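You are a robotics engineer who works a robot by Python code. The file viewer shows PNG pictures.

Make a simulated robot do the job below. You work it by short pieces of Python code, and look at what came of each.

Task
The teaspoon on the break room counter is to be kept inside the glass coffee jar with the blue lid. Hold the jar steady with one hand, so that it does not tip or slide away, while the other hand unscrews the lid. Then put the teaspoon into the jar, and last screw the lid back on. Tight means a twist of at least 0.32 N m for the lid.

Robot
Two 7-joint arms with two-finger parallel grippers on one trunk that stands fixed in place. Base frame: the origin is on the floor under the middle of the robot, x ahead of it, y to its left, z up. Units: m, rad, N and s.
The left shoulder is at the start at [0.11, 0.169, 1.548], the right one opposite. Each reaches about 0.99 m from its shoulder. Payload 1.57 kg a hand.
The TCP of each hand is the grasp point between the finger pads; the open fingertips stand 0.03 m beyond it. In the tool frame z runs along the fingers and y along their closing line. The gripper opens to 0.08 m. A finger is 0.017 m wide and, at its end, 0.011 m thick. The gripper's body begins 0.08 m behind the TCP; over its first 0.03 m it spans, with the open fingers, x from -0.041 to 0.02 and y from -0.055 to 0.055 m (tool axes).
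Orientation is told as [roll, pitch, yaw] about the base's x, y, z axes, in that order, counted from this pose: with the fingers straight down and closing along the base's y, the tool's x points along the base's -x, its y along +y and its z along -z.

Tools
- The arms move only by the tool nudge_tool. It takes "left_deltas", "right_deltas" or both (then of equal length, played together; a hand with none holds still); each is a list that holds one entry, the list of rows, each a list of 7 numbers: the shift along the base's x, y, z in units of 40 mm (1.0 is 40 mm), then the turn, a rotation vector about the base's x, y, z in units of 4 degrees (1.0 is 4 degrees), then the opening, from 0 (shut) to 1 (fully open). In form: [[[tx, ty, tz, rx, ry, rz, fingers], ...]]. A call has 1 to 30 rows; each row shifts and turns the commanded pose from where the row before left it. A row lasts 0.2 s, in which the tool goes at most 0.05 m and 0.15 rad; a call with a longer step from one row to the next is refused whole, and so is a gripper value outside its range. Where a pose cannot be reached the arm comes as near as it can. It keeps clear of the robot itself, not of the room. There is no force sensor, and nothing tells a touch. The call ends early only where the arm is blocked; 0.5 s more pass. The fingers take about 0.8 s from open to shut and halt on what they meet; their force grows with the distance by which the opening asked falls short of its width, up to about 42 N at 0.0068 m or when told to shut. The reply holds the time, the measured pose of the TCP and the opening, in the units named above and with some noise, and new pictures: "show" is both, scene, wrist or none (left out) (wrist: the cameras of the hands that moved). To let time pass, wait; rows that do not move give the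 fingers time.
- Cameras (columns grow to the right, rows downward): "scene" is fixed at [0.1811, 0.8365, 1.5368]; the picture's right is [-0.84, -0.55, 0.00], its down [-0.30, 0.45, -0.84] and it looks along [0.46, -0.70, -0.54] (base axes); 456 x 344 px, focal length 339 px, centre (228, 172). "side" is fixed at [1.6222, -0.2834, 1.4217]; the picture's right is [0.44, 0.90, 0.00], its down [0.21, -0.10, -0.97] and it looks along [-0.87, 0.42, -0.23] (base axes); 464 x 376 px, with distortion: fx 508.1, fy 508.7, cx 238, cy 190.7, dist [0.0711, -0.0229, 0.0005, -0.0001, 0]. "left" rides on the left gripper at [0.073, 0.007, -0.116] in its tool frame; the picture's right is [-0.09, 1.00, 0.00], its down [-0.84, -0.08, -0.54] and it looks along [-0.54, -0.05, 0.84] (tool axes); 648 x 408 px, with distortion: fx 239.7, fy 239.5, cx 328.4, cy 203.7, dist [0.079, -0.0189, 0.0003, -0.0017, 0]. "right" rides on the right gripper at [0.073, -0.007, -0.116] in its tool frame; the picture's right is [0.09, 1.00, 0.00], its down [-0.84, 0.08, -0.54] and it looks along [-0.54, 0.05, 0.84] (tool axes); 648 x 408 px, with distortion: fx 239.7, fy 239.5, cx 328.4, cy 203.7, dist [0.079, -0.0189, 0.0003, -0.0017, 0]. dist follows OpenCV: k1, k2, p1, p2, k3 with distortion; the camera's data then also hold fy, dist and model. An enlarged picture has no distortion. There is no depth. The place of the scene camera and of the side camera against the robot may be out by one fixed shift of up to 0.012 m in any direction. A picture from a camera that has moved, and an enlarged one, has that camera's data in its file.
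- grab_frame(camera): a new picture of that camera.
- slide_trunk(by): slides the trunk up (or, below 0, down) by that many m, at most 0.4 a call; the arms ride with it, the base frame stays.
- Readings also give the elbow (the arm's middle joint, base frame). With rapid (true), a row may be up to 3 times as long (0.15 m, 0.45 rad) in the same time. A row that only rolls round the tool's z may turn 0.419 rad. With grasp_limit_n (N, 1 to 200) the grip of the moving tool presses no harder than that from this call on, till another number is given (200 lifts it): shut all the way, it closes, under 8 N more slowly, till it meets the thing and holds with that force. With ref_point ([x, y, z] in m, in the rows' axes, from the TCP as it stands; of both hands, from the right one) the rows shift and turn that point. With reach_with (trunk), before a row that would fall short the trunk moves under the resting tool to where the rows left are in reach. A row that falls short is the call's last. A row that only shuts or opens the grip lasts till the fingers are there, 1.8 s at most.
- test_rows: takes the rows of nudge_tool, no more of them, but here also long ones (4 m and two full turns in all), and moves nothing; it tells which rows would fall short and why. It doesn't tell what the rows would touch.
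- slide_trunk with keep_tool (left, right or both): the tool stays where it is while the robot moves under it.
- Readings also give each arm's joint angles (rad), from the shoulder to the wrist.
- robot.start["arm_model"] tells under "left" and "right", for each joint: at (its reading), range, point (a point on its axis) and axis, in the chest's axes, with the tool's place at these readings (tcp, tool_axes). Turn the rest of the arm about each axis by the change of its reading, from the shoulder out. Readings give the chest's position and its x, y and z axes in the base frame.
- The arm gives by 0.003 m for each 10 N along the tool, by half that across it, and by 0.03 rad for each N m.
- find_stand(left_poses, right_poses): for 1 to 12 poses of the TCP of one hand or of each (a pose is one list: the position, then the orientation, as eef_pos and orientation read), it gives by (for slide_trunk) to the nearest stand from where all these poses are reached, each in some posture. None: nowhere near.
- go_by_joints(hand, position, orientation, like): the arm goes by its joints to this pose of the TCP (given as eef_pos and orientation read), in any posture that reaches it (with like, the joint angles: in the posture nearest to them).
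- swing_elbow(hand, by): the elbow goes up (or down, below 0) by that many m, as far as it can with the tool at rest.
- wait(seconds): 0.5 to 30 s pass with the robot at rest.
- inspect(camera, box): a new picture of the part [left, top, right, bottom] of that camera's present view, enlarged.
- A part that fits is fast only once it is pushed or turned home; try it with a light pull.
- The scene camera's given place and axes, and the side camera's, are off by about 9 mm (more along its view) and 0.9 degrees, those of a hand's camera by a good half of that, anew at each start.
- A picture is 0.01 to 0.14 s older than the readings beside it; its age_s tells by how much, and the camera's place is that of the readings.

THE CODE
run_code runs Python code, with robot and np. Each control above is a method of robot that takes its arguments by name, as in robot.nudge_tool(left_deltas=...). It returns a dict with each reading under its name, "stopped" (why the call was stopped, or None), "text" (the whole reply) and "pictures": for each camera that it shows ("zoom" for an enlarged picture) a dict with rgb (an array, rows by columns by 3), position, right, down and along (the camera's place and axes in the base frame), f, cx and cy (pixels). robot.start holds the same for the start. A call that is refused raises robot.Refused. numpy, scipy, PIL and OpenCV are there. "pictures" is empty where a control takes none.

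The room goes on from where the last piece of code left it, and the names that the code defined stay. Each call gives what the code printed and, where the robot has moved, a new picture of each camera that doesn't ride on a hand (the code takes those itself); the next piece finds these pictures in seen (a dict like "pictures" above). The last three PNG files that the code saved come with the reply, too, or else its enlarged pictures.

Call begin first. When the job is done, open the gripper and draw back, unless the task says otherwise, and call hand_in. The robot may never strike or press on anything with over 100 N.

Request:
begin()

```text
The code runs in /workdir/runs/start0.
time: 0.0
left_eef_pos: [0.577, 0.4209, 1.2837]
left_orientation: [-0.001, 0.001, 0.001]
left_opening: 0.08
left_joint angles: [1.44, 0.648, -0.579, 0.096, 0.387, -0.691, -0.113]
left_elbow: [0.3838, 0.3966, 1.5042]
right_eef_pos: [0.7122, -0.0553, 1.2724]
right_orientation: [-0.003, 0.002, -0.001]
right_opening: 0.08
right_joint angles: [-0.073, 0.63, -0.075, 0.012, 0.051, -0.646, 0.232]
right_elbow: [0.5192, -0.1002, 1.511]
trunk travel left (down, up): [-0.862, 0.028]
chest position: [0.0043, 0.0017, 1.4632]
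chest axes: [[1.0, -0.0002, -0.0033], [0.0002, 1.0, -0.0011], [0.0033, 0.0011, 1.0]]
at 0 s; pictures: scene, side
```

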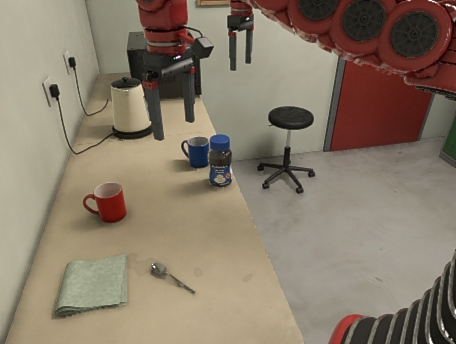

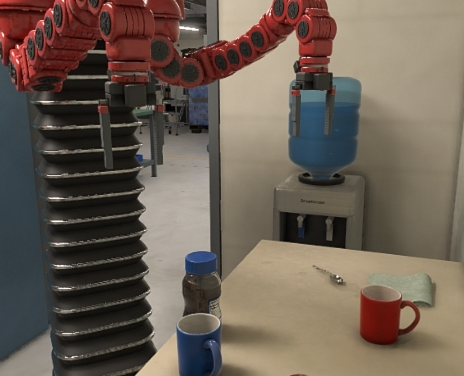

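```python
import json
from PIL import Image
print(robot.start.keys())
print(json.dumps(robot.start['arm_model'],default=str))
for c in ['left','right']:
    r=robot.grab_frame(camera=c)
    p=r['pictures'][c]
    print({k:v for k,v in p.items() if k!='rgb'})
    Image.fromarray(p['rgb']).save(f'{c}.png')
for k,p in robot.start['pictures'].items():
    print(k,{k:v for k,v in p.items() if k!='rgb'})
```

```text
dict_keys(['stopped', 'text', 'time', 'left_eef_pos', 'left_orientation', 'left_opening', 'left_joint angles', 'left_elbow', 'right_eef_pos', 'right_orientation', 'right_opening', 'right_joint angles', 'right_elbow', 'trunk travel left (down, up)', 'chest position', 'chest axes', 'pictures', 'arm_model'])
{"left": {"at": [1.43955, 0.64682, -0.5791, 0.09582, 0.38816, -0.69098, -0.11275], "range": [[-2.46091, 2.46091], [-0.41888, 0.64577], [-0.62832, 0.62832], [-0.29671, 0.64577], [-2.86234, 2.86234], [-0.68068, 0.68068], [-3.00197, 3.00197]], "point": [[0.105, 0.1676, 0.0861], [0.1172, 0.2571, -0.0605], [0.1613, 0.3507, -0.022], [0.3764, 0.3957, 0.0422], [0.4264, 0.4013, 0.0702], [0.5668, 0.4172, 0.042], [0.5671, 0.4172, -0.018]], "axis": [[-0.0033, -0.0011, 1.0], [2.9742, -0.3928, 0.0092], [-0.1007, -0.7187, 1.8637], [1.1468, -3.5959, -1.3247], [-0.8685, -0.0979, -0.486], [0.3367, -2.981, -0.0011], [-0.0054, -0.001, 1.0]], "slides": [false, false, false, false, false, false, false], "tcp": [0.5679, 0.4174, -0.173], "tool_axes": [[-1.0, 0.0002, -0.0054], [0.0002, 1.0, 0.001], [0.0054, 0.001, -1.0]]}, "right": {"at": [-0.07278, 0.63076, -0.07435, 0.01204, 0.04992, -0.64525, 0.23195], "range": [[-2.46091, 2.46091], [-0.41888, 0.64577], [-0.62832, 0.62832], [-0.29671, 0.64577], [-2.86234, 2.86234], [-0.68068, 0.68068], [-3.00197, 3.00197]], "point": [[0.105, -0.1711,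 0.0857], [0.194, -0.1645, -0.063], [0.3024, -0.1524, -0.0263], [0.5139, -0.1028, 0.0503], [0.5661, -0.0905, 0.0711], [0.7035, -0.0581, 0.0293], [0.7037, -0.058, -0.0307]], "axis": [[0.0033, 0.0011, -1.0], [0.2179, -2.9921, -0.0027], [0.6364, 0.0481, -1.8954], [0.8475, -3.9048, 0.1856], [0.9076, 0.2142, 0.361], [0.6891, -2.9198, -0.0006], [0.0045, 0.0012, -1.0]], "slides": [false, false, false, false, false, false, false], "tcp": [0.7044, -0.0578, -0.1857], "tool_axes": [[-1.0, 0.0001, -0.0045], [0.0001, 1.0, 0.0013], [0.0045, 0.0012, -1.0]]}}
{'position': array([0.5048, 0.4282, 1.3997]), 'right': array([0.0913, 0.9958, 0.    ]), 'down': array([ 0.8374, -0.0769,  0.5412]), 'along': array([ 0.5389, -0.0494, -0.8409]), 'f': 239.7, 'cx': 328.4, 'cy': 203.7, 'fy': 239.5, 'dist': array([ 0.079 , -0.0189,  0.0003, -0.0017,  0.    ]), 'model': 'radial', 'age_s': 0.016}
{'position': array([ 0.64  , -0.0612,  1.3879]), 'right': array([-0.0924,  0.9957, -0.0031]), 'down': array([0.8374, 0.0794, 0.5408]), 'along': array([ 0.5387,  0.0474, -0.8411]), 'f': 239.7, 'cx': 328.4, 'cy': 203.7, 'fy': 239.5, 'dist': array([ 0.079 , -0.0189,  0.0003, -0.0017,  0.    ]), 'model': 'radial', 'age_s': 0.029}
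scene {'position': array([0.1811, 0.8365, 1.5368]), 'right': array([-0.8351, -0.5501,  0.    ]), 'down': array([-0.2959,  0.4492, -0.843 ]), 'along': array([ 0.4637, -0.704 , -0.5379]), 'f': 339.4, 'cx': 228.0, 'cy': 172.0, 'age_s': 0.027}
right {'position': array([ 0.64  , -0.0612,  1.3879]), 'right': array([-0.0924,  0.9957, -0.0031]), 'down': array([0.8374, 0.0794, 0.5408]), 'along': array([ 0.5387,  0.0474, -0.8411]), 'f': 239.7, 'cx': 328.4, 'cy': 203.7, 'fy': 239.5, 'dist': array([ 0.079 , -0.0189,  0.0003, -0.0017,  0.    ]), 'model': 'radial', 'age_s': 0.029}
left {'position': array([0.5048, 0.4282, 1.3997]), 'right': array([0.0913, 0.9958, 0.    ]), 'down': array([ 0.8374, -0.0769,  0.5412]), 'along': array([ 0.5389, -0.0494, -0.8409]), 'f': 239.7, 'cx': 328.4, 'cy': 203.7, 'fy': 239.5, 'dist': array([ 0.079 , -0.0189,  0.0003, -0.0017,  0.    ]), 'model': 'radial', 'age_s': 0.016}
side {'position': array([ 1.6222, -0.2834,  1.4217]), 'right': array([0.4369, 0.8995, 0.    ]), 'down': array([ 0.2104, -0.1022, -0.9723]), 'along': array([-0.8746,  0.4248, -0.2339]), 'f': 508.1, 'cx': 238.0, 'cy': 190.7, 'fy': 508.7, 'dist': array([ 0.0711, -0.0229,  0.0005, -0.0001,  0.    ]), 'model': 'radial', 'age_s': 0.019}
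at 0 s; pictures: left.png, right.png
```

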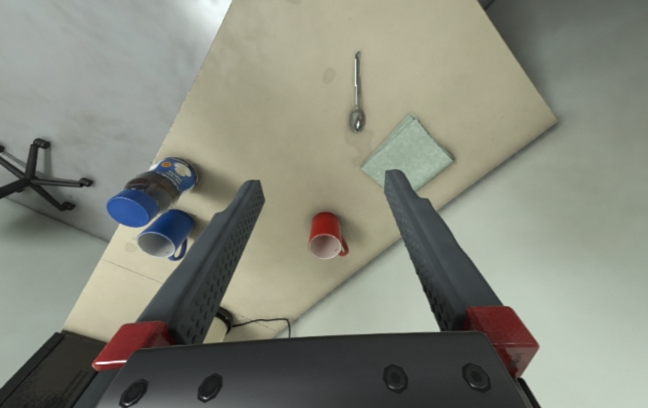

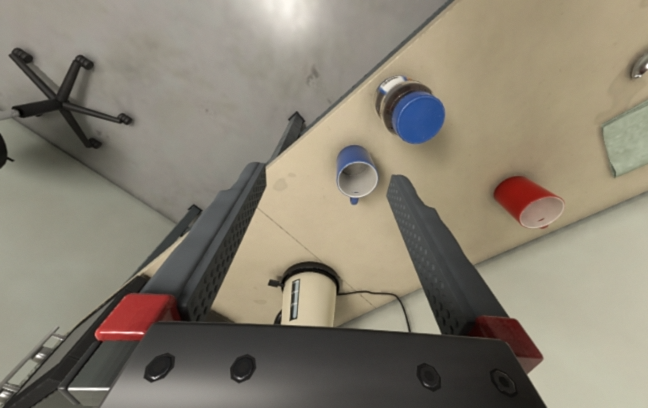

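```python
import cv2
from scipy.spatial.transform import Rotation as Rot
def ray(p,u,v):
    f=p['f']; fy=p.get('fy',f)
    if p.get('dist') is not None:
        K=np.array([[f,0,p['cx']],[0,fy,p['cy']],[0,0,1.]])
        xy=cv2.undistortPoints(np.array([[[u,v]]],float),K,np.array(p['dist'],float))[0,0]
    else:
        xy=np.array([(u-p['cx'])/f,(v-p['cy'])/fy])
    d=xy[0]*np.array(p['right'])+xy[1]*np.array(p['down'])+np.array(p['along'])
    return np.array(p['position']),d/np.linalg.norm(d)
def onz(p,u,v,z):
    o,d=ray(p,u,v); return o+d*(z-o[2])/d[2]
def tri(obs):
    A=np.zeros((3,3));b=np.zeros(3);rs=[]
    for p,u,v in obs:
        o,d=ray(p,u,v);M=np.eye(3)-np.outer(d,d);A+=M;b+=M@o;rs.append((o,M))
    X=np.linalg.solve(A,b)
    return X,[float(np.linalg.norm(M@(X-o))) for o,M in rs]
def proj(p,X):
    X=np.atleast_2d(np.array(X,float))-np.array(p['position'])
    z=X@np.array(p['along']);x=X@np.array(p['right'])/z;y=X@np.array(p['down'])/z
    if p.get('dist') is not None:
        k1,k2,p1,p2,k3=p['dist'];r2=x*x+y*y;s=1+k1*r2+k2*r2*r2+k3*r2**3
        x,y=x*s+2*p1*x*y+p2*(r2+2*x*x),y*s+p1*(r2+2*y*y)+2*p2*x*y
    return np.stack([p['f']*x+p['cx'],p.get('fy',p['f'])*y+p['cy']],1)
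def zoom(c,box,name=None):
    r=robot.inspect(camera=c,box=box);p=r['pictures']['zoom']
    if name: Image.fromarray(p['rgb']).save(name)
    return p
def grab(c,name=None):
    p=robot.grab_frame(camera=c)['pictures'][c]
    if name: Image.fromarray(p['rgb']).save(name)
    return p
def info(p): return {k:(v if k!='rgb' else v.shape) for k,v in p.items()}
S0=robot.start['pictures']
z1=zoom('scene',[170,120,250,200],'z1.png')
z2=zoom('side',[150,240,260,376],'z2.png')
z3=zoom('right',[320,60,470,210],'z3.png')
for z in (z1,z2,z3): print(info(z))
```

```text
{'position': array([0.1811, 0.8365, 1.5368]), 'right': array([-0.8351, -0.5501,  0.    ]), 'down': array([-0.2959,  0.4492, -0.843 ]), 'along': array([ 0.4637, -0.704 , -0.5379]), 'f': 1459.6, 'cx': 305.4, 'cy': 223.6, 'age_s': 0.027, 'rgb': (344, 456, 3)}
{'position': array([ 1.6222, -0.2834,  1.4217]), 'right': array([0.4369, 0.8995, 0.    ]), 'down': array([ 0.2104, -0.1022, -0.9723]), 'along': array([-0.8746,  0.4248, -0.2339]), 'f': 1438.5, 'cx': 325.0, 'cy': -139.0, 'age_s': 0.019, 'rgb': (380, 464, 3)}
{'position': array([ 0.64  , -0.0612,  1.3879]), 'right': array([-0.0924,  0.9957, -0.0031]), 'down': array([0.8374, 0.0794, 0.5408]), 'along': array([ 0.5387,  0.0474, -0.8411]), 'f': 670.9, 'cx': 141.7, 'cy': 392.8, 'age_s': 0.029, 'rgb': (411, 648, 3)}
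at 0 s; pictures: z1.png, z2.png, z3.png
```

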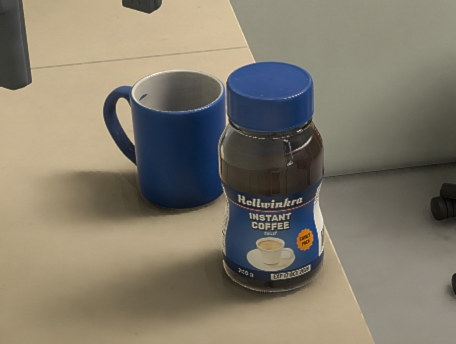

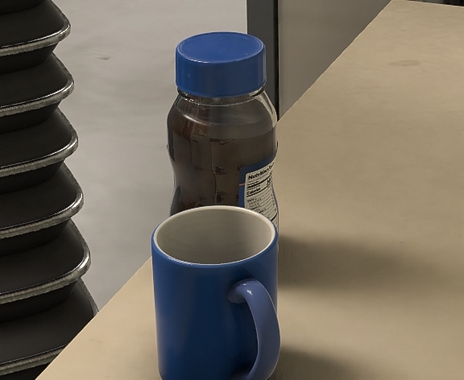

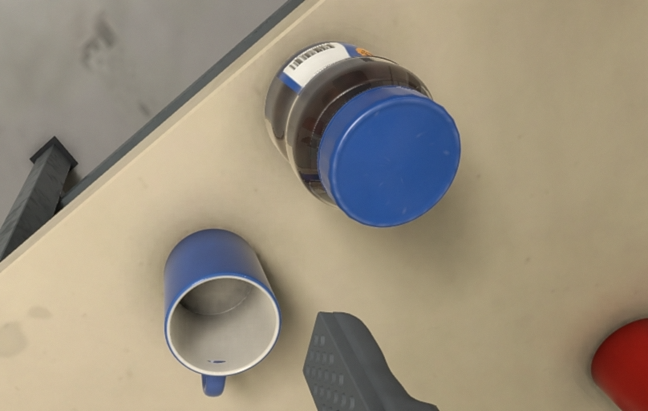

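```python
z4=zoom('left',[90,140,220,270],'z4.png')
z5=zoom('left',[310,40,410,140],'z5.png')
z6=zoom('scene',[135,245,215,305],'z6.png')
for z in (z4,z5,z6): print(info(z))
print(tri([(z1,270,79),(z2,220,47),(z3,396,161)]))
```

```text
{'position': array([0.5048, 0.4282, 1.3997]), 'right': array([0.0913, 0.9958, 0.    ]), 'down': array([ 0.8374, -0.0769,  0.5412]), 'along': array([ 0.5389, -0.0494, -0.8409]), 'f': 772.9, 'cx': 857.5, 'cy': 201.2, 'age_s': 0.016, 'rgb': (411, 648, 3)}
{'position': array([0.5048, 0.4282, 1.3997]), 'right': array([0.0913, 0.9958, 0.    ]), 'down': array([ 0.8374, -0.0769,  0.5412]), 'along': array([ 0.5389, -0.0494, -0.8409]), 'f': 1026.1, 'cx': 190.5, 'cy': 680.1, 'age_s': 0.016, 'rgb': (411, 648, 3)}
{'position': array([0.1811, 0.8365, 1.5368]), 'right': array([-0.8351, -0.5501,  0.    ]), 'down': array([-0.2959,  0.4492, -0.843 ]), 'along': array([ 0.4637, -0.704 , -0.5379]), 'f': 1934.8, 'cx': 530.1, 'cy': -415.1, 'age_s': 0.027, 'rgb': (344, 456, 3)}
(array([0.71514491, 0.06921355, 1.05584962]), [0.006553155691852153, 0.005791412568311811, 0.0060795356234358295])
at 0 s; pictures: z4.png, z5.png, z6.png
```

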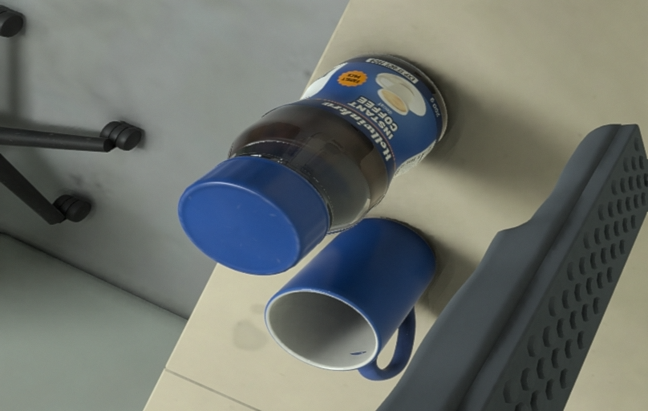

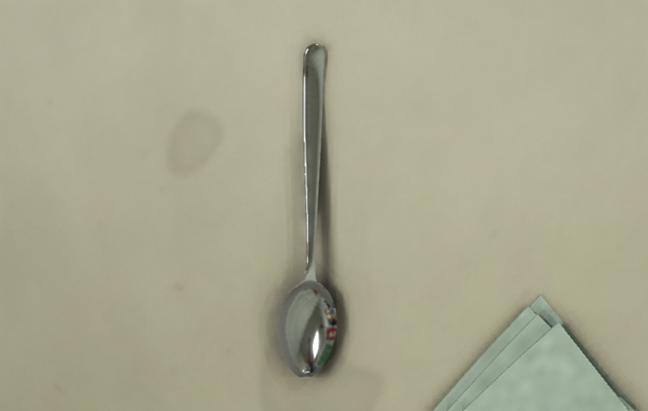

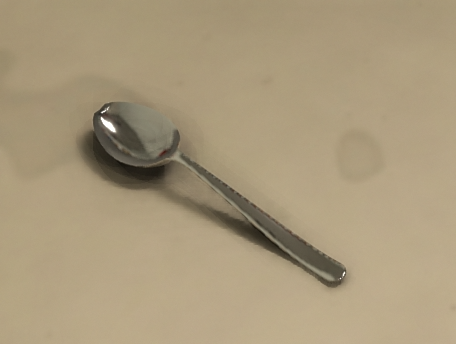

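```python
z7=zoom('side',[300,250,360,300],'z7.png')
print('lid',tri([(z1,270,79),(z2,220,47),(z3,396,161),(z4,239,228)]))
print('lid hands',tri([(z3,396,161),(z4,239,228)]))
print('mug',tri([(z3,223,325),(z4,321,330)]),tri([(z1,177,90),(z2,215,235),(z3,223,325),(z4,321,330)]))
print('spoon end',tri([(z5,315,44),(z6,342,277)]))
print('spoon tip',tri([(z5,307,376),(z6,100,108)]))
print('stain',tri([(z5,194,142),(z6,359,156)]))
print('stain2',tri([(z4,249,335),(z3,40,313)]))
z8=zoom('right',[590,30,648,110],'z8.png')
```

```text
lid (array([0.71439411, 0.06983209, 1.05500062]), [0.007762569246894632, 0.00524747044563659, 0.005325415151544031, 0.0021133595126646056])
lid hands (array([0.7119196 , 0.06923949, 1.05198759]), [0.0019893755554793967, 0.0019893755554791473])
mug (array([0.84222862, 0.01169362, 0.98413172]), [0.002475178244448919, 0.002475178244448951]) (array([0.8463135 , 0.01208187, 0.98435828]), [0.007409823693369618, 0.005441151288062404, 0.006208253342047284, 0.0014099568494186242])
spoon end (array([0.51310787, 0.47436163, 0.91104564]), [0.005574639958955705, 0.005574639958955801])
spoon tip (array([0.64497619, 0.46707567, 0.91938204]), [0.0047733235402705855, 0.004773323540270369])
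stain (array([0.54421683, 0.42269869, 0.90984048]), [0.0051395371664783316, 0.0051395371664782795])
stain2 (array([ 0.88774952, -0.11764678,  0.91626933]), [0.010803873030191646, 0.010803873030191752])
at 0 s; pictures: z7.png, z8.png
```

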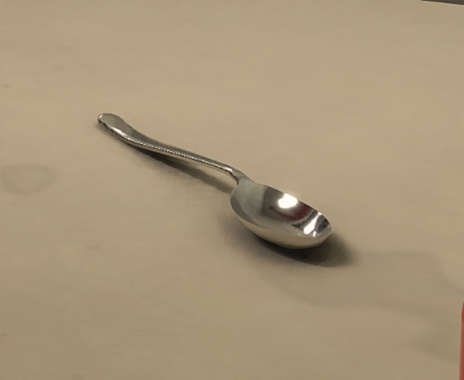

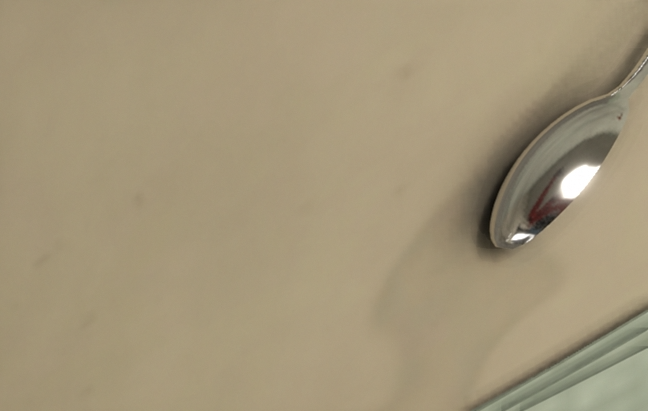

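```python
L0=grab('left');R0=grab('right')
zc=0.90
print('edge',[onz(R0,*uv,zc).round(3) for uv in [(457,0),(380,64),(268,164)]])
print('edge',[onz(L0,*uv,zc).round(3) for uv in [(232,0),(190,88),(105,250),(64,328)]])
print('corner',[onz(L0,*uv,zc).round(3) for uv in [(557,121),(480,3),(400,238),(300,316)]])
print('cloth',[onz(L0,*uv,zc).round(3) for uv in [(411,114),(454,160),(361,168)]])
print('red mug',tri([(L0,325,246),(R0,541,212)]))
print('lid',[onz(z3,*uv,1.053).round(3) for uv in [(332,165),(461,150),(400,96),(385,226)]])
def drawc(p,cs,name,sc=2):
    im=cv2.resize(p['rgb'],None,fx=sc,fy=sc,interpolation=cv2.INTER_CUBIC).copy()
    for (x,y,z,r) in cs:
        t=np.linspace(0,2*np.pi,60)
        P=proj(p,np.stack([x+r*np.cos(t),y+r*np.sin(t),z+0*t],1))
        for q in P: cv2.circle(im,(int(round((q[0]+.5)*sc)),int(round((q[1]+.5)*sc))),1,(255,0,0),-1)
    Image.fromarray(im).save(name)
# jar profile from scene zoom
o=np.array(z1['position']);J=np.array([0.714,0.070])
for (ul,ur,v) in [(227,313,80),(227,313,112),(219,324,160),(226,317,215),(222,324,260)]:
    a=ray(z1,ul,v)[1];b=ray(z1,ur,v)[1];m=(a+b)/2
    t=np.linalg.norm(J-o[:2])/np.linalg.norm(m[:2])
    print(v,(o+m*t).round(4),np.linalg.norm(a-b)*t)
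o=np.array(z2['position'])
for (ul,ur,v) in [(176,265,47),(176,265,82),(167,277,130),(172,272,195)]:
    a=ray(z2,ul,v)[1];b=ray(z2,ur,v)[1];m=(a+b)/2
    t=np.linalg.norm(J-o[:2])/np.linalg.norm(m[:2])
    print(v,(o+m*t).round(4),np.linalg.norm(a-b)*t)
```

```text
edge [array([0.57 , 0.126, 0.9  ]), array([0.658, 0.029, 0.9  ]), array([ 0.863, -0.174,  0.9  ])]
edge [array([0.437, 0.285, 0.9  ]), array([0.55 , 0.169, 0.9  ]), array([ 0.917, -0.206,  0.9  ]), array([ 1.237, -0.526,  0.9  ])]
corner [array([0.675, 0.859, 0.9  ]), array([0.477, 0.668, 0.9  ]), array([0.953, 0.582, 0.9  ]), array([1.277, 0.259, 0.9  ])]
cloth [array([0.63, 0.58, 0.9 ]), array([0.737, 0.682, 0.9  ]), array([0.736, 0.481, 0.9  ])]
red mug (array([0.88474853, 0.38442058, 0.98069026]), [0.003827563557092853, 0.003827563557092704])
lid [array([0.715, 0.038, 1.053]), array([0.702, 0.098, 1.053]), array([0.681, 0.061, 1.053]), array([0.742, 0.072, 1.053])]
80 [0.7155 0.071  1.0629] 0.061355064042065706
112 [0.7158 0.0712 1.0371] 0.06217277334261279
160 [0.7153 0.0709 0.997 ] 0.07746151929149057
215 [0.7158 0.0712 0.9491] 0.0687401895166982
260 [0.7153 0.0709 0.9081] 0.07859302462842917
47 [0.7155 0.0738 1.0508] 0.0636480019385466
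82 [0.7153 0.0734 1.024 ] 0.06403365461628892
130 [0.7155 0.0738 0.9867] 0.07981907819576847
195 [0.7152 0.073  0.9352] 0.07339637230166375
at 0 s; pictures: none, as the robot has not moved
```

```python
from scipy.optimize import least_squares
RZ=np.diag([-1.,1,-1])
def o2R(o): return Rot.from_euler('xyz',o).as_matrix()@RZ
def R2o(R): return Rot.from_matrix(R@RZ.T).as_euler('xyz')
def Rz(a): return Rot.from_euler('z',a,degrees=True).as_matrix()
def Ry(a): return Rot.from_euler('y',a,degrees=True).as_matrix()
def Rx(a): return Rot.from_euler('x',a,degrees=True).as_matrix()
AM=robot.start['arm_model']
def fk(h,q,chest=None):
    m=AM[h];R=np.eye(3);t=np.zeros(3);pts=[]
    for i in range(7):
        p=np.array(m['point'][i]);a=np.array(m['axis'][i])
        pts.append(R@p+t)
        Ri=Rot.from_rotvec(a*(q[i]-m['at'][i])).as_matrix()
        t=R@(p-Ri@p)+t;R=R@Ri
    c=np.array(chest if chest is not None else ST['chest position']);C=np.array(robot.start['chest axes']).T
    return C@(R@np.array(m['tcp'])+t)+c, C@R@np.array(m['tool_axes']).T, np.array(pts)@C.T+c
ST=robot.start
def ik(h,pos,R,q0,chest=None,w=0.01):
    rg=np.array(AM[h]['range']);mid=rg.mean(1);hw=(rg[:,1]-rg[:,0])/2
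    def f(q):
        p,Rq,_=fk(h,q,chest)
        return np.r_[(p-pos)*10,Rot.from_matrix(Rq@R.T).as_rotvec(),w*((q-mid)/hw)**3]
    s=least_squares(f,np.clip(q0,rg[:,0]+1e-3,rg[:,1]-1e-3),bounds=(rg[:,0],rg[:,1]))
    return s.x,np.linalg.norm(s.fun[:6])
def side_R(az,pitch=0):
    # fingers along azimuth az, pitched down by pitch, camera up
    return Rz(az)@Ry(pitch)@np.array([[0,0,1],[0,-1,0],[1,0,0.]])
print(np.linalg.det(side_R(0)))
rng=np.random.default_rng(0)
np.set_printoptions(precision=4,suppress=True,linewidth=160)
for dz in [0,-0.1,-0.2,-0.3]:
    ch=np.array(ST['chest position'])+[0,0,dz]
    for az in [20,45,60]:
        R=side_R(az);sol=[]
        rg=np.array(AM['right']['range'])
        for k in range(6):
            q,e=ik('right',np.array([0.713,0.07,0.95]),R,rng.uniform(rg[:,0],rg[:,1]),ch)
            if e<0.01 and not any(np.abs(q-s).max()<0.2 for s in sol): sol.append(q)
        print(dz,az)
        for q in sol: print('   ',q.round(2),fk('right',q,ch)[2][3].round(2))
```

```text
1.0
0 20
0 45
0 60
-0.1 20
    [-0.34  0.16  0.08  0.29  0.97 -0.03  2.31] [ 0.36 -0.12  1.  ]
    [-0.33  0.16 -0.13  0.3  -0.9  -0.04 -2.48] [ 0.32 -0.03  1.  ]
    [-1.    0.28  0.35  0.    0.15  0.18 -2.82] [0.4  0.01 1.11]
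    [ 0.26  0.14 -0.31  0.01  2.78 -0.3  -0.36] [ 0.35 -0.09  1.03]
-0.1 45
    [ 0.19  0.2  -0.11  0.05  2.02 -0.32  0.6 ] [ 0.4  -0.17  1.02]
    [-0.39  0.2   0.02  0.19 -1.13  0.15 -2.02] [ 0.38 -0.06  1.02]
-0.1 60
-0.2 20
    [ 0.36  0.09 -0.44  0.34  0.54 -0.19  1.79] [ 0.32 -0.06  0.95]
    [-0.04  0.15 -0.39  0.25 -2.27 -0.03 -1.56] [0.32 0.   0.95]
    [ 0.41  0.1  -0.39  0.21  1.53 -0.12  0.82] [ 0.33 -0.09  0.93]
    [-0.69  0.15  0.36  0.25  2.28 -0.01  1.49] [ 0.37 -0.14  0.94]
-0.2 45
    [ 0.41  0.15 -0.31  0.31  0.91 -0.33  1.77] [ 0.37 -0.13  0.93]
-0.2 60
    [-0.53  0.24  0.18  0.21 -1.29  0.25 -1.58] [ 0.41 -0.08  0.95]
    [ 0.57  0.26 -0.31  0.08  1.32 -0.34  1.19] [ 0.44 -0.21  0.99]
-0.3 20
    [-1.52  0.05  0.61  0.1  -1.63 -0.09 -0.2 ] [ 0.33 -0.06  0.91]
    [-0.84  0.16  0.45  0.49  0.03 -0.35 -2.39] [ 0.38 -0.13  0.87]
-0.3 45
    [-0.61  0.21  0.54  0.32  1.73 -0.22  2.45] [ 0.41 -0.2   0.92]
    [ 0.27  0.56 -0.45 -0.22 -0.23  0.28 -2.9 ] [ 0.49 -0.09  1.13]
-0.3 60
    [-0.61  0.25  0.27  0.26 -1.48  0.25 -1.16] [ 0.43 -0.09  0.88]
    [-0.26  0.27  0.29  0.3   1.73 -0.36  2.14] [ 0.44 -0.21  0.89]
at 0 s; pictures: none, as the robot has not moved
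```

```python
def pose(p,R): return [float(x) for x in p]+[float(x) for x in R2o(R)]
def down_R(yaw): return Rz(yaw)@RZ
J=np.array([0.713,0.070])
for az in [20,30,45]:
    d=Rz(az)@[1,0,0]
    rp=[pose(np.r_[J,0.95]-d*s,side_R(az)) for s in (0,0.06,0.12)]
    lp=[pose(np.r_[J,z],down_R(y)) for z in (1.04,1.15) for y in (-90,0,90)]+[pose([0.55,0.47,0.905],down_R(0))]
    r=robot.find_stand(left_poses=lp,right_poses=rp)
    print(az,r['text'])
# joint margin study
def best(h,p,R,ch,n=8,w=0.02):
    rg=np.array(AM[h]['range']);mid=rg.mean(1);hw=(rg[:,1]-rg[:,0])/2;sol=[]
    for k in range(n):
        q,e=ik(h,np.array(p),R,rng.uniform(rg[:,0],rg[:,1]),ch,w)
        if e<0.01 and not any(np.abs(q-s).max()<0.3 for s in sol): sol.append(q)
    sol.sort(key=lambda q:np.abs((q-mid)/hw).max())
    return [(q,np.abs((q-mid)/hw).max()) for q in sol]
for dz in [-0.1,-0.15,-0.2]:
    ch=np.array(ST['chest position'])+[0,0,dz]
    print('dz',dz)
    for nm,h,p,R in [('lid','left',np.r_[J,1.04],down_R(0)),('lid up','left',np.r_[J,1.2],down_R(0)),('spoon','left',[0.55,0.47,0.905],down_R(0)),('hold','right',np.r_[J,0.95],side_R(30)),('pre','right',np.r_[J,0.95]-0.12*Rz(30)@[1,0,0],side_R(30))]:
        for q,m in best(h,p,R,ch,6)[:2]: print('  ',nm,q.round(2),round(m,2),fk(h,q,ch)[2][3].round(2))
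```

```text
code7:7: UserWarning: Gimbal lock detected. Setting third angle to zero since it is not possible to uniquely determine all angles.
  rp=[pose(np.r_[J,0.95]-d*s,side_R(az)) for s in (0,0.06,0.12)]
20 by: -0.1
30 by: -0.1
45 by: -0.1
dz -0.1
   lid [-0.    0.49 -0.08  0.08 -0.01 -0.6   0.16] 0.89 [0.53 0.1  1.31]
   spoon [ 0.98  0.46 -0.25 -0.06 -0.1  -0.39 -0.45] 0.64 [0.45 0.42 1.27]
   spoon [ 1.21  0.23 -0.34  0.05  2.57  0.37  2.69] 0.9 [0.38 0.39 1.11]
   hold [-0.45  0.17 -0.02  0.26 -1.09  0.02 -2.08] 0.69 [ 0.34 -0.05  1.  ]
   hold [ 0.22  0.15 -0.21  0.05  2.4  -0.26  0.13] 0.84 [ 0.36 -0.12  1.01]
   pre [ 0.46 -0.01 -0.21  0.33  1.33 -0.3   1.27] 0.47 [ 0.23 -0.12  0.97]
   pre [-0.6   0.03  0.07  0.37 -1.33 -0.02 -1.68] 0.56 [ 0.23 -0.12  0.96]
dz -0.15
   lid [-0.    0.53 -0.08  0.07  0.   -0.62  0.16] 0.92 [0.53 0.1  1.29]
   spoon [ 0.08  0.33  0.36 -0.04 -2.71  0.34  2.18] 0.95 [0.44 0.31 1.13]
   hold [ 0.18  0.14 -0.18  0.25  1.4  -0.18  1.39] 0.49 [ 0.35 -0.13  0.95]
   hold [-0.73  0.15  0.16  0.27 -1.27 -0.02 -1.59] 0.53 [ 0.33 -0.06  0.95]
   pre [-0.98 -0.03  0.3   0.37 -1.36 -0.14 -1.13] 0.48 [ 0.25 -0.19  0.95]
   pre [ 1.74 -0.1  -0.34 -0.12  1.07 -0.19 -0.24] 0.71 [ 0.26 -0.2   0.97]
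dz -0.2
   lid [-0.    0.56 -0.08  0.08  0.02 -0.67  0.16] 0.98 [0.52 0.1  1.27]
   spoon [ 0.23  0.53  0.32 -0.05 -0.01 -0.47 -0.87] 0.78 [0.45 0.36 1.24]
   spoon [ 1.23  0.27 -0.41  0.12  2.6   0.49  2.63] 0.91 [0.4  0.38 1.04]
   hold [-0.92  0.13  0.3   0.26 -1.48 -0.04 -1.12] 0.52 [ 0.34 -0.08  0.92]
   hold [-0.66  0.16  0.41  0.25  2.08 -0.09  1.78] 0.73 [ 0.38 -0.17  0.96]
   pre [ 2.01 -0.15 -0.31 -0.15  0.79 -0.12 -0.19] 0.82 [ 0.25 -0.19  0.93]
   pre [-0.59  0.03  0.47  0.35  2.49 -0.02  1.59] 0.87 [ 0.31 -0.26  0.95]
at 0 s; pictures: scene, side
```

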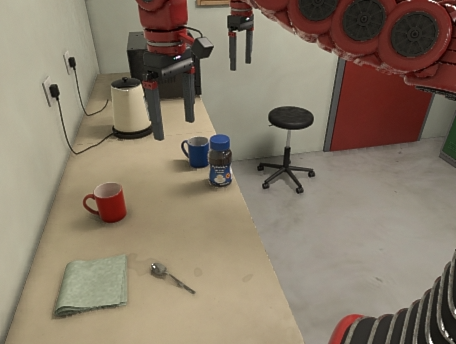

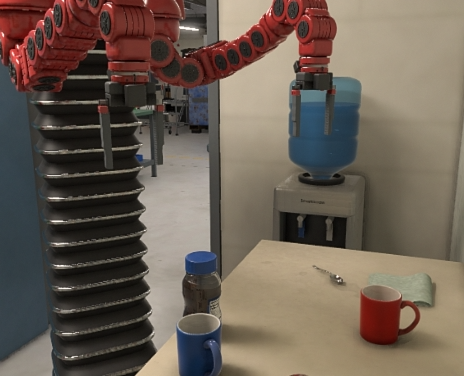

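```python
import warnings; warnings.filterwarnings('ignore')
for dz in [-0.04,-0.07,-0.1]:
    ch=np.array(ST['chest position'])+[0,0,dz]
    print('dz',dz)
    q=np.array([0,0.49,-0.08,0.08,0,-0.6,0.16])
    for z in [1.04,1.08,1.12,1.16,1.2]:
        q,e=ik('left',np.r_[J,z],down_R(0),q,ch,0.005);print('  L',z,q.round(2),round(e,3))
    for az in [30,45]:
      for pit in [0,10]:
        for q0 in ([0.3,0.15,-0.2,0.2,1.5,-0.2,1.2],[-0.45,0.17,-0.02,0.26,-1.09,0.02,-2.08]):
            q,e=ik('right',np.r_[J,0.95],side_R(az,pit),np.array(q0),ch,0.02);print('  R',az,pit,q.round(2),round(e,3),fk('right',q,ch)[2][3].round(2))
```

```text
dz -0.04
  L 1.04 [-0.    0.42 -0.08  0.15 -0.05 -0.62  0.15] 0.019
  L 1.08 [-0.    0.47 -0.08  0.1  -0.03 -0.61  0.16] 0.0
  L 1.12 [-0.    0.51 -0.08  0.07 -0.01 -0.61  0.16] 0.0
  L 1.16 [-0.    0.54 -0.08  0.07  0.01 -0.63  0.16] 0.0
  L 1.2 [-0.    0.56 -0.08  0.09  0.02 -0.67  0.16] 0.0
  R 30 0 [-0.56  0.17  0.15  0.24  0.37  0.    3.  ] 0.156 [ 0.36 -0.08  1.07]
  R 30 0 [-0.38  0.22 -0.    0.14 -0.41  0.12 -2.76] 0.001 [ 0.39 -0.05  1.09]
  R 30 10 [-0.37  0.17  0.11  0.28  0.78 -0.12  2.53] 0.081 [ 0.37 -0.12  1.07]
  R 30 10 [-0.47  0.18  0.    0.2  -1.03  0.02 -2.12] 0.0 [ 0.35 -0.04  1.07]
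  R 45 0 [-0.21  0.25  0.07 -0.09  2.47 -0.43  0.31] 0.08 [ 0.43 -0.13  1.11]
  R 45 0 [-0.22  0.25 -0.07  0.07 -0.84  0.19 -2.53] 0.091 [ 0.42 -0.06  1.11]
  R 45 10 [-0.01  0.23 -0.01 -0.01  2.16 -0.32  0.53] 0.0 [ 0.42 -0.16  1.09]
  R 45 10 [-0.3   0.23 -0.04  0.11 -1.13  0.16 -2.2 ] 0.0 [ 0.4  -0.06  1.1 ]
dz -0.07
  L 1.04 [-0.    0.46 -0.08  0.12 -0.03 -0.62  0.16] 0.0
  L 1.08 [-0.    0.5  -0.08  0.08 -0.01 -0.61  0.16] 0.0
  L 1.12 [-0.    0.53 -0.08  0.07  0.   -0.62  0.16] 0.0
  L 1.16 [-0.    0.55 -0.08  0.08  0.01 -0.66  0.16] 0.0
  L 1.2 [-0.    0.58 -0.08  0.08  0.03 -0.68  0.17] 0.02
  R 30 0 [ 0.13  0.18 -0.17 -0.01  2.59 -0.33  0.01] 0.001 [ 0.38 -0.12  1.05]
  R 30 0 [-0.37  0.18 -0.04  0.23 -0.81  0.05 -2.41] 0.001 [ 0.35 -0.05  1.04]
  R 30 10 [-0.17  0.17  0.03  0.28  1.09 -0.15  2.08] 0.012 [ 0.37 -0.14  1.03]
  R 30 10 [-0.63  0.17  0.08  0.22 -1.25  0.   -1.75] 0.0 [ 0.34 -0.04  1.03]
  R 45 0 [-0.01  0.23 -0.01 -0.04  2.3  -0.39  0.38] 0.001 [ 0.42 -0.16  1.07]
  R 45 0 [-0.29  0.23 -0.03  0.12 -0.94  0.19 -2.34] 0.001 [ 0.41 -0.06  1.07]
  R 45 10 [ 0.16  0.21 -0.09  0.1   1.73 -0.26  0.97] 0.0 [ 0.4  -0.17  1.05]
  R 45 10 [-0.47  0.21  0.06  0.17 -1.28  0.14 -1.86] 0.0 [ 0.38 -0.06  1.05]
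dz -0.1
  L 1.04 [-0.    0.49 -0.08  0.08 -0.02 -0.61  0.16] 0.0
  L 1.08 [-0.    0.53 -0.08  0.07  0.   -0.62  0.16] 0.0
  L 1.12 [-0.    0.55 -0.08  0.08  0.01 -0.65  0.16] 0.0
  L 1.16 [-0.    0.57 -0.08  0.09  0.02 -0.68  0.17] 0.011
  L 1.2 [ 0.    0.6  -0.08  0.07  0.04 -0.68  0.17] 0.051
  R 30 0 [ 0.22  0.15 -0.21  0.05  2.4  -0.26  0.13] 0.001 [ 0.36 -0.12  1.01]
  R 30 0 [-0.45  0.17 -0.02  0.26 -1.09  0.02 -2.08] 0.0 [ 0.34 -0.05  1.  ]
  R 30 10 [ 0.39  0.14 -0.29  0.18  1.26 -0.16  1.22] 0.0 [ 0.36 -0.13  1.02]
  R 30 10 [-0.83  0.16  0.2   0.22 -1.3  -0.01 -1.47] 0.0 [ 0.34 -0.05  1.01]
  R 45 0 [ 0.19  0.2  -0.11  0.05  2.02 -0.32  0.6 ] 0.0 [ 0.4  -0.17  1.02]
  R 45 0 [-0.39  0.2   0.02  0.19 -1.13  0.15 -2.02] 0.0 [ 0.38 -0.06  1.02]
  R 45 10 [ 0.43  0.19 -0.25  0.14  1.25 -0.25  1.24] 0.0 [ 0.4  -0.17  1.04]
  R 45 10 [-0.63  0.19  0.16  0.19 -1.29  0.13 -1.66] 0.0 [ 0.37 -0.06  1.02]
at 0 s; pictures: none, as the robot has not moved
```

```python
CMD={};OP={'left':1.0,'right':1.0}
def meas(h,r=None):
    r=r or ST; return np.array(r[h+'_eef_pos']),o2R(r[h+'_orientation'])
def sync(h): CMD[h]=meas(h)
def rep(hs=('left','right')):
    for h in hs:
        p,R=meas(h);e=Rot.from_matrix(R@CMD[h][1].T).as_rotvec()
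        print(h,'pos',p,'z',R[:,2].round(3),'x',R[:,0].round(3),'op',ST[h+'_opening'],'err mm',((p-CMD[h][0])*1000).round(1),'rot',e.round(4),'q',np.round(ST[h+'_joint angles'],2))
    print('t',ST['time'],'stopped',ST['stopped'],'chest',ST['chest position'])
def upd(r):
    global ST
    ST=r
    if r['stopped']: print('STOPPED',r['text'])
    return r
def mkrows(h,p=None,R=None,op=None,vs=0.025,ws=7.0,n=None,frm=None):
    p0,R0=frm or CMD[h]
    p=p0 if p is None else np.array(p,float);R=R0 if R is None else R
    rv=np.degrees(Rot.from_matrix(R@R0.T).as_rotvec());d=p-p0
    n=n or max(1,int(np.ceil(max(np.linalg.norm(d)/vs,np.linalg.norm(rv)/ws)-1e-9)))
    op=OP[h] if op is None else op
    return [[float(x) for x in np.r_[d/n/0.04,rv/n/4,op]] for _ in range(n)]
def play(h,rows,show='none',**kw):
    for i in range(0,len(rows),30):
        ch=rows[i:i+30]
        a={h+'_deltas':[ch]}
        if show!='none': a['show']=show
        r=upd(robot.nudge_tool(**a,**kw))
        p,R=CMD[h]
        for w in ch:
            p=p+np.array(w[:3])*0.04;R=Rot.from_rotvec(np.radians(np.array(w[3:6])*4)).as_matrix()@R
        CMD[h]=(p,R);OP[h]=ch[-1][6]
        if r['stopped']: sync(h);break
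    return r
def mv(h,p=None,R=None,op=None,vs=0.025,ws=7.0,n=None,**kw):
    return play(h,mkrows(h,p,R,op,vs,ws,n),**kw)
def tst(h,p=None,R=None,frm=None):
    rows=mkrows(h,p,R,vs=0.04,ws=8,frm=frm)
    print(robot.test_rows(**{h+'_deltas':[rows[:30]]})['text'])
def gbj(h,p,R,like=None):
    a=dict(hand=h,position=[float(x) for x in p],orientation=[float(x) for x in R2o(R)])
    if like is not None: a['like']=[float(x) for x in like]
    r=upd(robot.go_by_joints(**a));CMD[h]=(np.array(p,float),R);return r
sync('left');sync('right')
print(ST['left_eef_pos'],ST['left_orientation'])
ch=np.array(ST['chest position'])
pS=np.array([0.56,-0.08,1.17]);RS=side_R(30,10)
for q0 in ([0.3,0.15,-0.2,0.2,1.5,-0.2,1.2],[-0.45,0.17,-0.02,0.26,-1.09,0.02,-2.08]):
    q,e=ik('right',pS,RS,np.array(q0),ch,0.02);print(q.round(2),e,fk('right',q,ch)[2][3])
    q_s=np.array(ST['right_joint angles'])
    print([fk('right',q_s+(q-q_s)*t,ch)[0].round(2).tolist() for t in np.linspace(0,1,6)])
```

```text
[0.577, 0.4209, 1.2837] [-0.001, 0.001, 0.001]
[ 0.56 -0.03 -0.35  0.63  0.66 -0.61  2.16] 0.001356890651655169 [ 0.247  -0.0771  1.1084]
[[0.71, -0.06, 1.27], [0.74, -0.03, 1.17], [0.73, -0.01, 1.1], [0.69, 0.0, 1.08], [0.63, -0.02, 1.11], [0.56, -0.08, 1.17]]
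[-0.36 -0.01  0.28  0.45 -2.45  0.12 -0.12] 0.0005268429523977751 [ 0.2331 -0.2486  1.0894]
[[0.71, -0.06, 1.27], [0.83, -0.2, 1.19], [0.84, -0.32, 1.2], [0.79, -0.31, 1.27], [0.7, -0.18, 1.27], [0.56, -0.08, 1.17]]
at 0 s; pictures: none, as the robot has not moved
```

```python
tst('right',[0.62,-0.38,1.22])
mv('right',[0.62,-0.38,1.22],vs=0.035);rep()
ch=np.array(ST['chest position'])
pS=np.array([0.60,-0.20,1.08]);RS=side_R(30,10)
for q0 in ([0.3,0.15,-0.2,0.2,1.5,-0.2,1.2],):
    qS,e=ik('right',pS,RS,np.array(q0),ch,0.02);print(qS.round(2),e,fk('right',qS,ch)[2][3])
    q_s=np.array(ST['right_joint angles'])
    print([fk('right',q_s+(qS-q_s)*t,ch)[0].round(2).tolist() for t in np.linspace(0,1,6)])
```

```text
every row is in reach
left pos [0.5759 0.4185 1.2848] z [-0.001 -0.001 -1.   ] x [-1.    -0.001  0.001] op 0.08 err mm [-1.1 -2.4  1.1] rot [0. 0. 0.] q [ 1.42  0.66 -0.56  0.09  0.42 -0.7  -0.11]
right pos [ 0.619  -0.3807  1.2206] z [-0.003 -0.003 -1.   ] x [-1.     0.001  0.003] op 0.08 err mm [-1.  -0.7  0.6] rot [ 0.     0.001 -0.   ] q [ 1.24  0.59 -0.55  0.08  0.2  -0.66 -0.08]
t 3.5 stopped None chest [0.0046, 0.0006, 1.4496]
[ 0.22  0.07  0.38  0.42  1.77 -0.27  2.2 ] 0.0004899654420815568 [ 0.2271 -0.3551  1.1117]
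[[0.6, -0.41, 1.21], [0.72, -0.34, 1.21], [0.78, -0.33, 1.19], [0.77, -0.32, 1.14], [0.7, -0.28, 1.1], [0.6, -0.2, 1.08]]
at 4 s; pictures: scene, side
```

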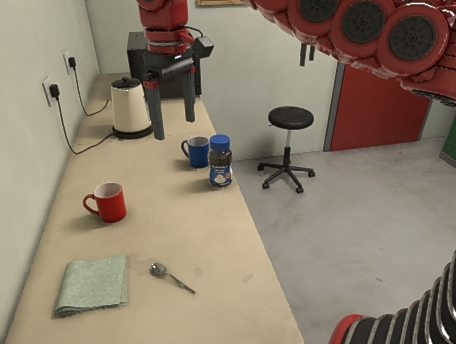

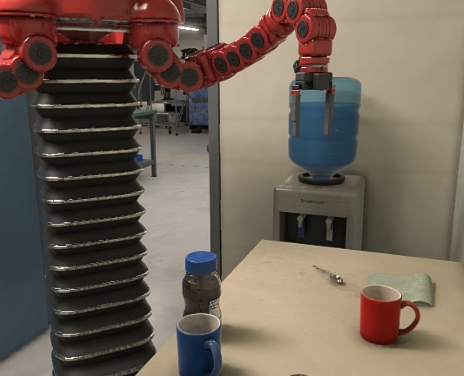

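```python
print(ST['chest axes'],ST['right_joint angles'],fk('right',ST['right_joint angles'])[0],ST['right_elbow'],fk('right',ST['right_joint angles'])[2][3])
VIEWS=[]
def view(h,name=None):
    r=robot.grab_frame(camera=h);p=r['pictures'][h]
    src=r if h+'_eef_pos' in r else ST
    p['tcp']=meas(h,src);p['h']=h
    VIEWS.append(p)
    if name: Image.fromarray(p['rgb']).save(name)
    return p
mv('left',[0.60,0.42,1.12],down_R(0));view('left','a.png');rep(['left'])
mv('left',[0.66,0.25,1.15],down_R(0));view('left','b.png')
mv('left',[0.713,0.07,1.15],down_R(0));view('left','c.png');rep()
```

```text
[[1.0, 0.0, -0.0029], [0.0, 1.0, -0.0002], [0.0029, 0.0002, 1.0]] [1.241, 0.592, -0.545, 0.082, 0.197, -0.663, -0.077] [ 0.6003 -0.4072  1.2085] [0.4235, -0.365, 1.4513] [ 0.4057 -0.3913  1.4353]
left pos [0.6001 0.4191 1.1203] z [-0.001 -0.001 -1.   ] x [-1.    -0.001  0.001] op 0.08 err mm [ 0.1 -0.9  0.3] rot [-0.001  0.001  0.001] q [ 1.36  0.58 -0.59 -0.01  0.17 -0.53 -0.18]
t 7.7 stopped None chest [0.0043, 0.0011, 1.4532]
left pos [0.7089 0.0693 1.1532] z [-0.001  0.001 -1.   ] x [-1.    -0.001  0.001] op 0.08 err mm [-4.1 -0.7  3.2] rot [0.001 0.001 0.001] q [ 0.25  0.58 -0.28  0.    0.1  -0.58  0.32]
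right pos [ 0.6191 -0.3821  1.2199] z [-0.003 -0.002 -1.   ] x [-1.     0.001  0.003] op 0.08 err mm [-0.9 -2.1 -0.1] rot [ 0.001  0.001 -0.   ] q [ 1.24  0.6  -0.54  0.08  0.22 -0.67 -0.07]
t 15.1 stopped None chest [0.0042, -0.001, 1.4404]
at 15 s; pictures: scene, side, a.png, b.png, c.png
```

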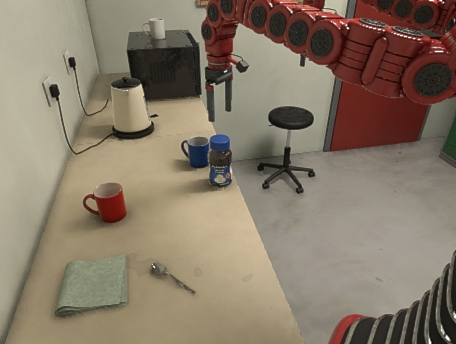

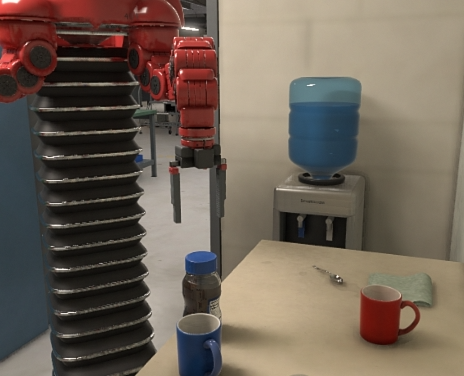

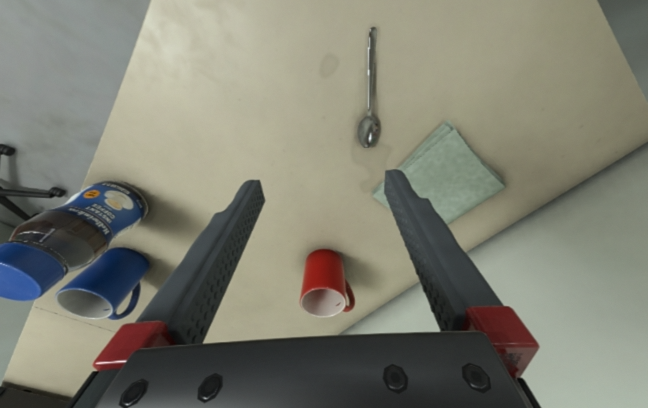

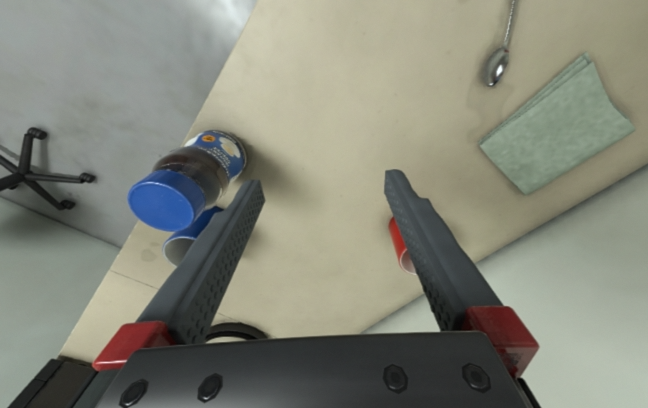

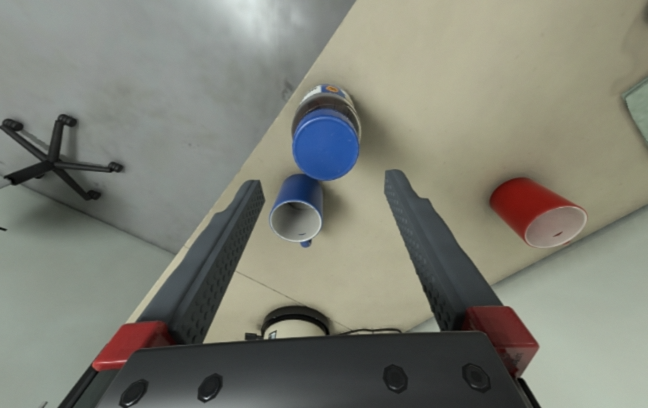

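```python
upd(robot.wait(seconds=1));rep(['left'])
VIEWS.pop();view('left')
for y in (-70,-140,70,140):
    if y==70: mv('left',None,down_R(0),ws=15)
    mv('left',None,down_R(y),ws=15);upd(robot.wait(seconds=0.5));rep(['left']);view('left',f'y{y}.png')
```

```text
left pos [0.7082 0.0686 1.1538] z [-0.001  0.001 -1.   ] x [-1.    -0.001  0.001] op 0.08 err mm [-4.8 -1.4  3.8] rot [0.001 0.001 0.001] q [ 0.26  0.58 -0.28  0.    0.1  -0.58  0.32]
t 16.1 stopped None chest [0.0044, -0.0013, 1.4404]
left pos [0.7115 0.068  1.152 ] z [-0.004 -0.    -1.   ] x [-0.345  0.939  0.001] op 0.08 err mm [-1.5 -2.   2. ] rot [-0.0004  0.0041  0.0027] q [ 0.22  0.57 -0.26  0.02  0.07 -0.59 -0.91]
t 19.1 stopped None chest [0.0044, -0.0013, 1.4404]
left pos [0.7104 0.0675 1.151 ] z [-0.003  0.001 -1.   ] x [ 0.767  0.642 -0.002] op 0.08 err mm [-2.6 -2.5  1. ] rot [ 0.001   0.0035 -0.0015] q [ 0.24  0.56 -0.28  0.03  0.07 -0.59 -2.13]
t 21.3 stopped None chest [0.0044, -0.0012, 1.4404]
left pos [0.7111 0.0687 1.1534] z [-0.006  0.003 -1.   ] x [-0.346 -0.938 -0.001] op 0.08 err mm [-1.9 -1.3  3.4] rot [ 0.0033  0.0062 -0.0047] q [ 0.19  0.59 -0.24 -0.03  0.1  -0.54  1.51]
t 26.2 stopped None chest [0.0047, -0.0028, 1.455]
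left pos [0.7101 0.066  1.1517] z [-0.001  0.008 -1.   ] x [ 0.764 -0.645 -0.006] op 0.08 err mm [-2.9 -4.   1.7] rot [ 0.0077  0.0014 -0.0035] q [ 0.22  0.57 -0.26 -0.01  0.06 -0.55  2.75]
t 28.3 stopped None chest [0.0055, -0.0008, 1.4681]
at 28 s; pictures: scene, side, y-140.png, y70.png, y140.png
```

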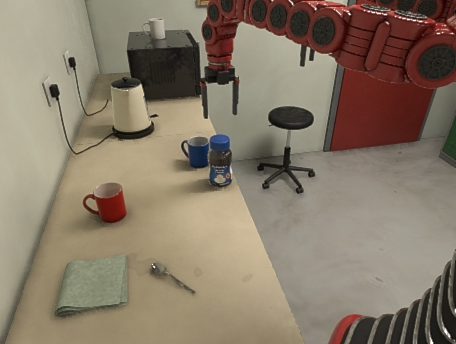

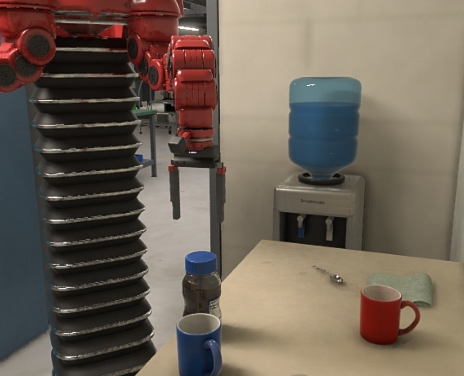

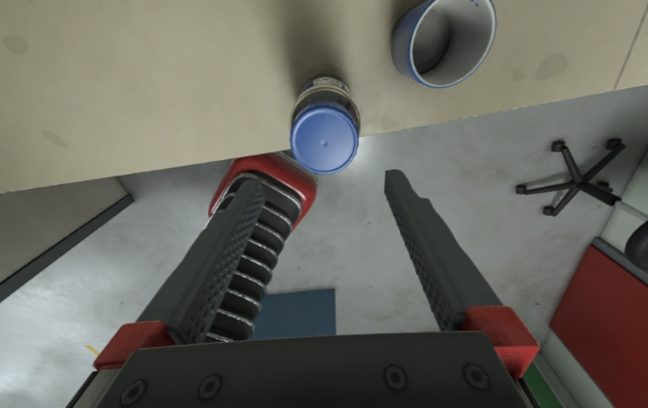

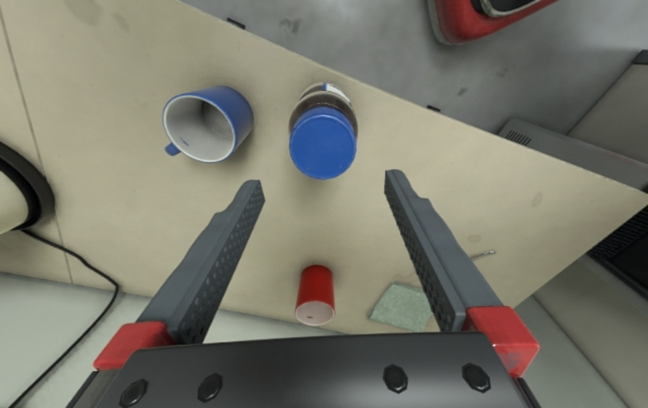

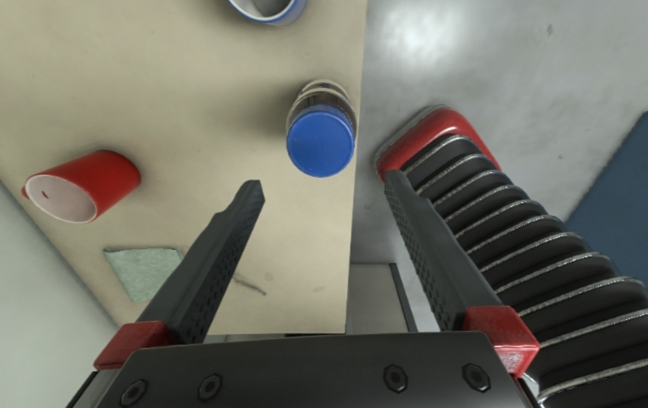

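```python
from scipy.spatial import ConvexHull
L0['tcp']=meas('left',robot.start);L0['h']='left'
def corr(p,c):
    # c: camera shift (tool axes), rotation (tool axes)
    if 'tcp' not in p: return p
    Rt=p['tcp'][1];q=dict(p);dR=Rt@Rot.from_rotvec(c[3:6]).as_matrix()@Rt.T
    q['position']=np.array(p['position'])+Rt@c[:3]
    for k in ('right','down','along'): q[k]=dR@np.array(p[k])
    return q
def circ(x,y,z,r,n=72):
    t=np.linspace(0,2*np.pi,n,endpoint=False);return np.stack([x+r*np.cos(t),y+r*np.sin(t),z+0*t],1)
def hulld(p,P,pts):
    H=ConvexHull(proj(p,P));return (pts@H.equations[:,:2].T+H.equations[:,2]).max(1)
def bluecont(p,P,tol=7,sc=4):
    im=cv2.resize(p['rgb'],None,fx=sc,fy=sc,interpolation=cv2.INTER_CUBIC).astype(float)
    m=((im[...,2]-im[...,0])>28).astype(np.uint8)
    cs,_=cv2.findContours(m,cv2.RETR_EXTERNAL,cv2.CHAIN_APPROX_NONE)
    pts=(np.vstack([c[:,0] for c in cs])+.5)/sc-.5
    d=hulld(p,P,pts);pts=pts[np.abs(d)<tol]
    pts=pts[(pts[:,0]>2)&(pts[:,1]>2)]
    return pts[::6]
def lidP(x,y,zt,r,h=0.026): return np.vstack([circ(x,y,zt-0.001,r),circ(x,y,zt-h,r)])
LV=[L0]+VIEWS
P0=lidP(0.713,0.07,1.053,0.031)
CT=[bluecont(p,P0) for p in LV]
print([len(c) for c in CT])
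# hand-picked points: view index -> pixel
feat={'stain':{0:(329,76),1:(329,64),5:(15,45)},'spoon_end':{0:(358,51),1:(373,27)},'spoon_tip':{0:(356,132),1:(367,148),2:(490,87)},
      'cl1':{0:(411,114),1:(447,121),2:(586,53)},'cl2':{0:(454,160),1:(505,186),2:(634,129)}}
def res(x):
    c=x[:6];P=lidP(*x[6:11]);r=[]
    for p,ct in zip(LV,CT): r.append(hulld(corr(p,c),P,ct)*(3/np.sqrt(len(ct))))
    r.append(c[:3]/0.005*0.3);r.append(c[3:]/0.008*0.3)
    return np.concatenate(r)
x0=np.r_[np.zeros(6),0.713,0.07,1.053,0.031,0.026]
for it in range(2):
    s=least_squares(res,x0,x_scale=0.001,loss='soft_l1',f_scale=0.2);x0=s.x
    CT=[bluecont(corr(p,x0[:6]),lidP(*x0[6:11]),2) for p in LV]
    print(s.x.round(4),s.cost)
for p,ct in zip(LV,CT): print(np.std(hulld(corr(p,x0[:6]),lidP(*x0[6:11]),ct)).round(2),end=' ')
CL=x0[:6].copy()
for k,f in feat.items(): print(k,tri([(corr(LV[i],CL),*uv) for i,uv in f.items()]))
```

```text
[100, 99, 119, 116, 135, 121, 135, 135]
[-0.0008  0.0062 -0.0052  0.0116  0.0178 -0.0072  0.7127  0.0697  1.057   0.0313  0.027 ] 30.391611440941812
[-0.0009  0.0062 -0.0036  0.0127  0.0152 -0.0076  0.7128  0.0699  1.0569  0.031   0.0276] 14.192513292703142
0.31 0.53 0.77 1.24 0.9 0.54 0.56 0.53 stain (array([0.5423, 0.4256, 0.8954]), [0.0013926177261152123, 0.0017744439186328847, 0.000461191968391317])
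spoon_end (array([0.5103, 0.4792, 0.8899]), [0.0006074514788702336, 0.0006074514788703684])
spoon_tip (array([0.6511, 0.4734, 0.891 ]), [0.0007580972204965522, 0.001005064816084937, 0.0016086527765524303])
cl1 (array([0.6256, 0.5854, 0.8836]), [0.0007831520594287261, 0.0018232630304126298, 0.00104616301131992])
cl2 (array([0.7289, 0.6837, 0.8957]), [0.0004838332116519689, 0.0012018910099490727, 0.0008046280449212272])
at 28 s; pictures: none, as the robot has not moved
```

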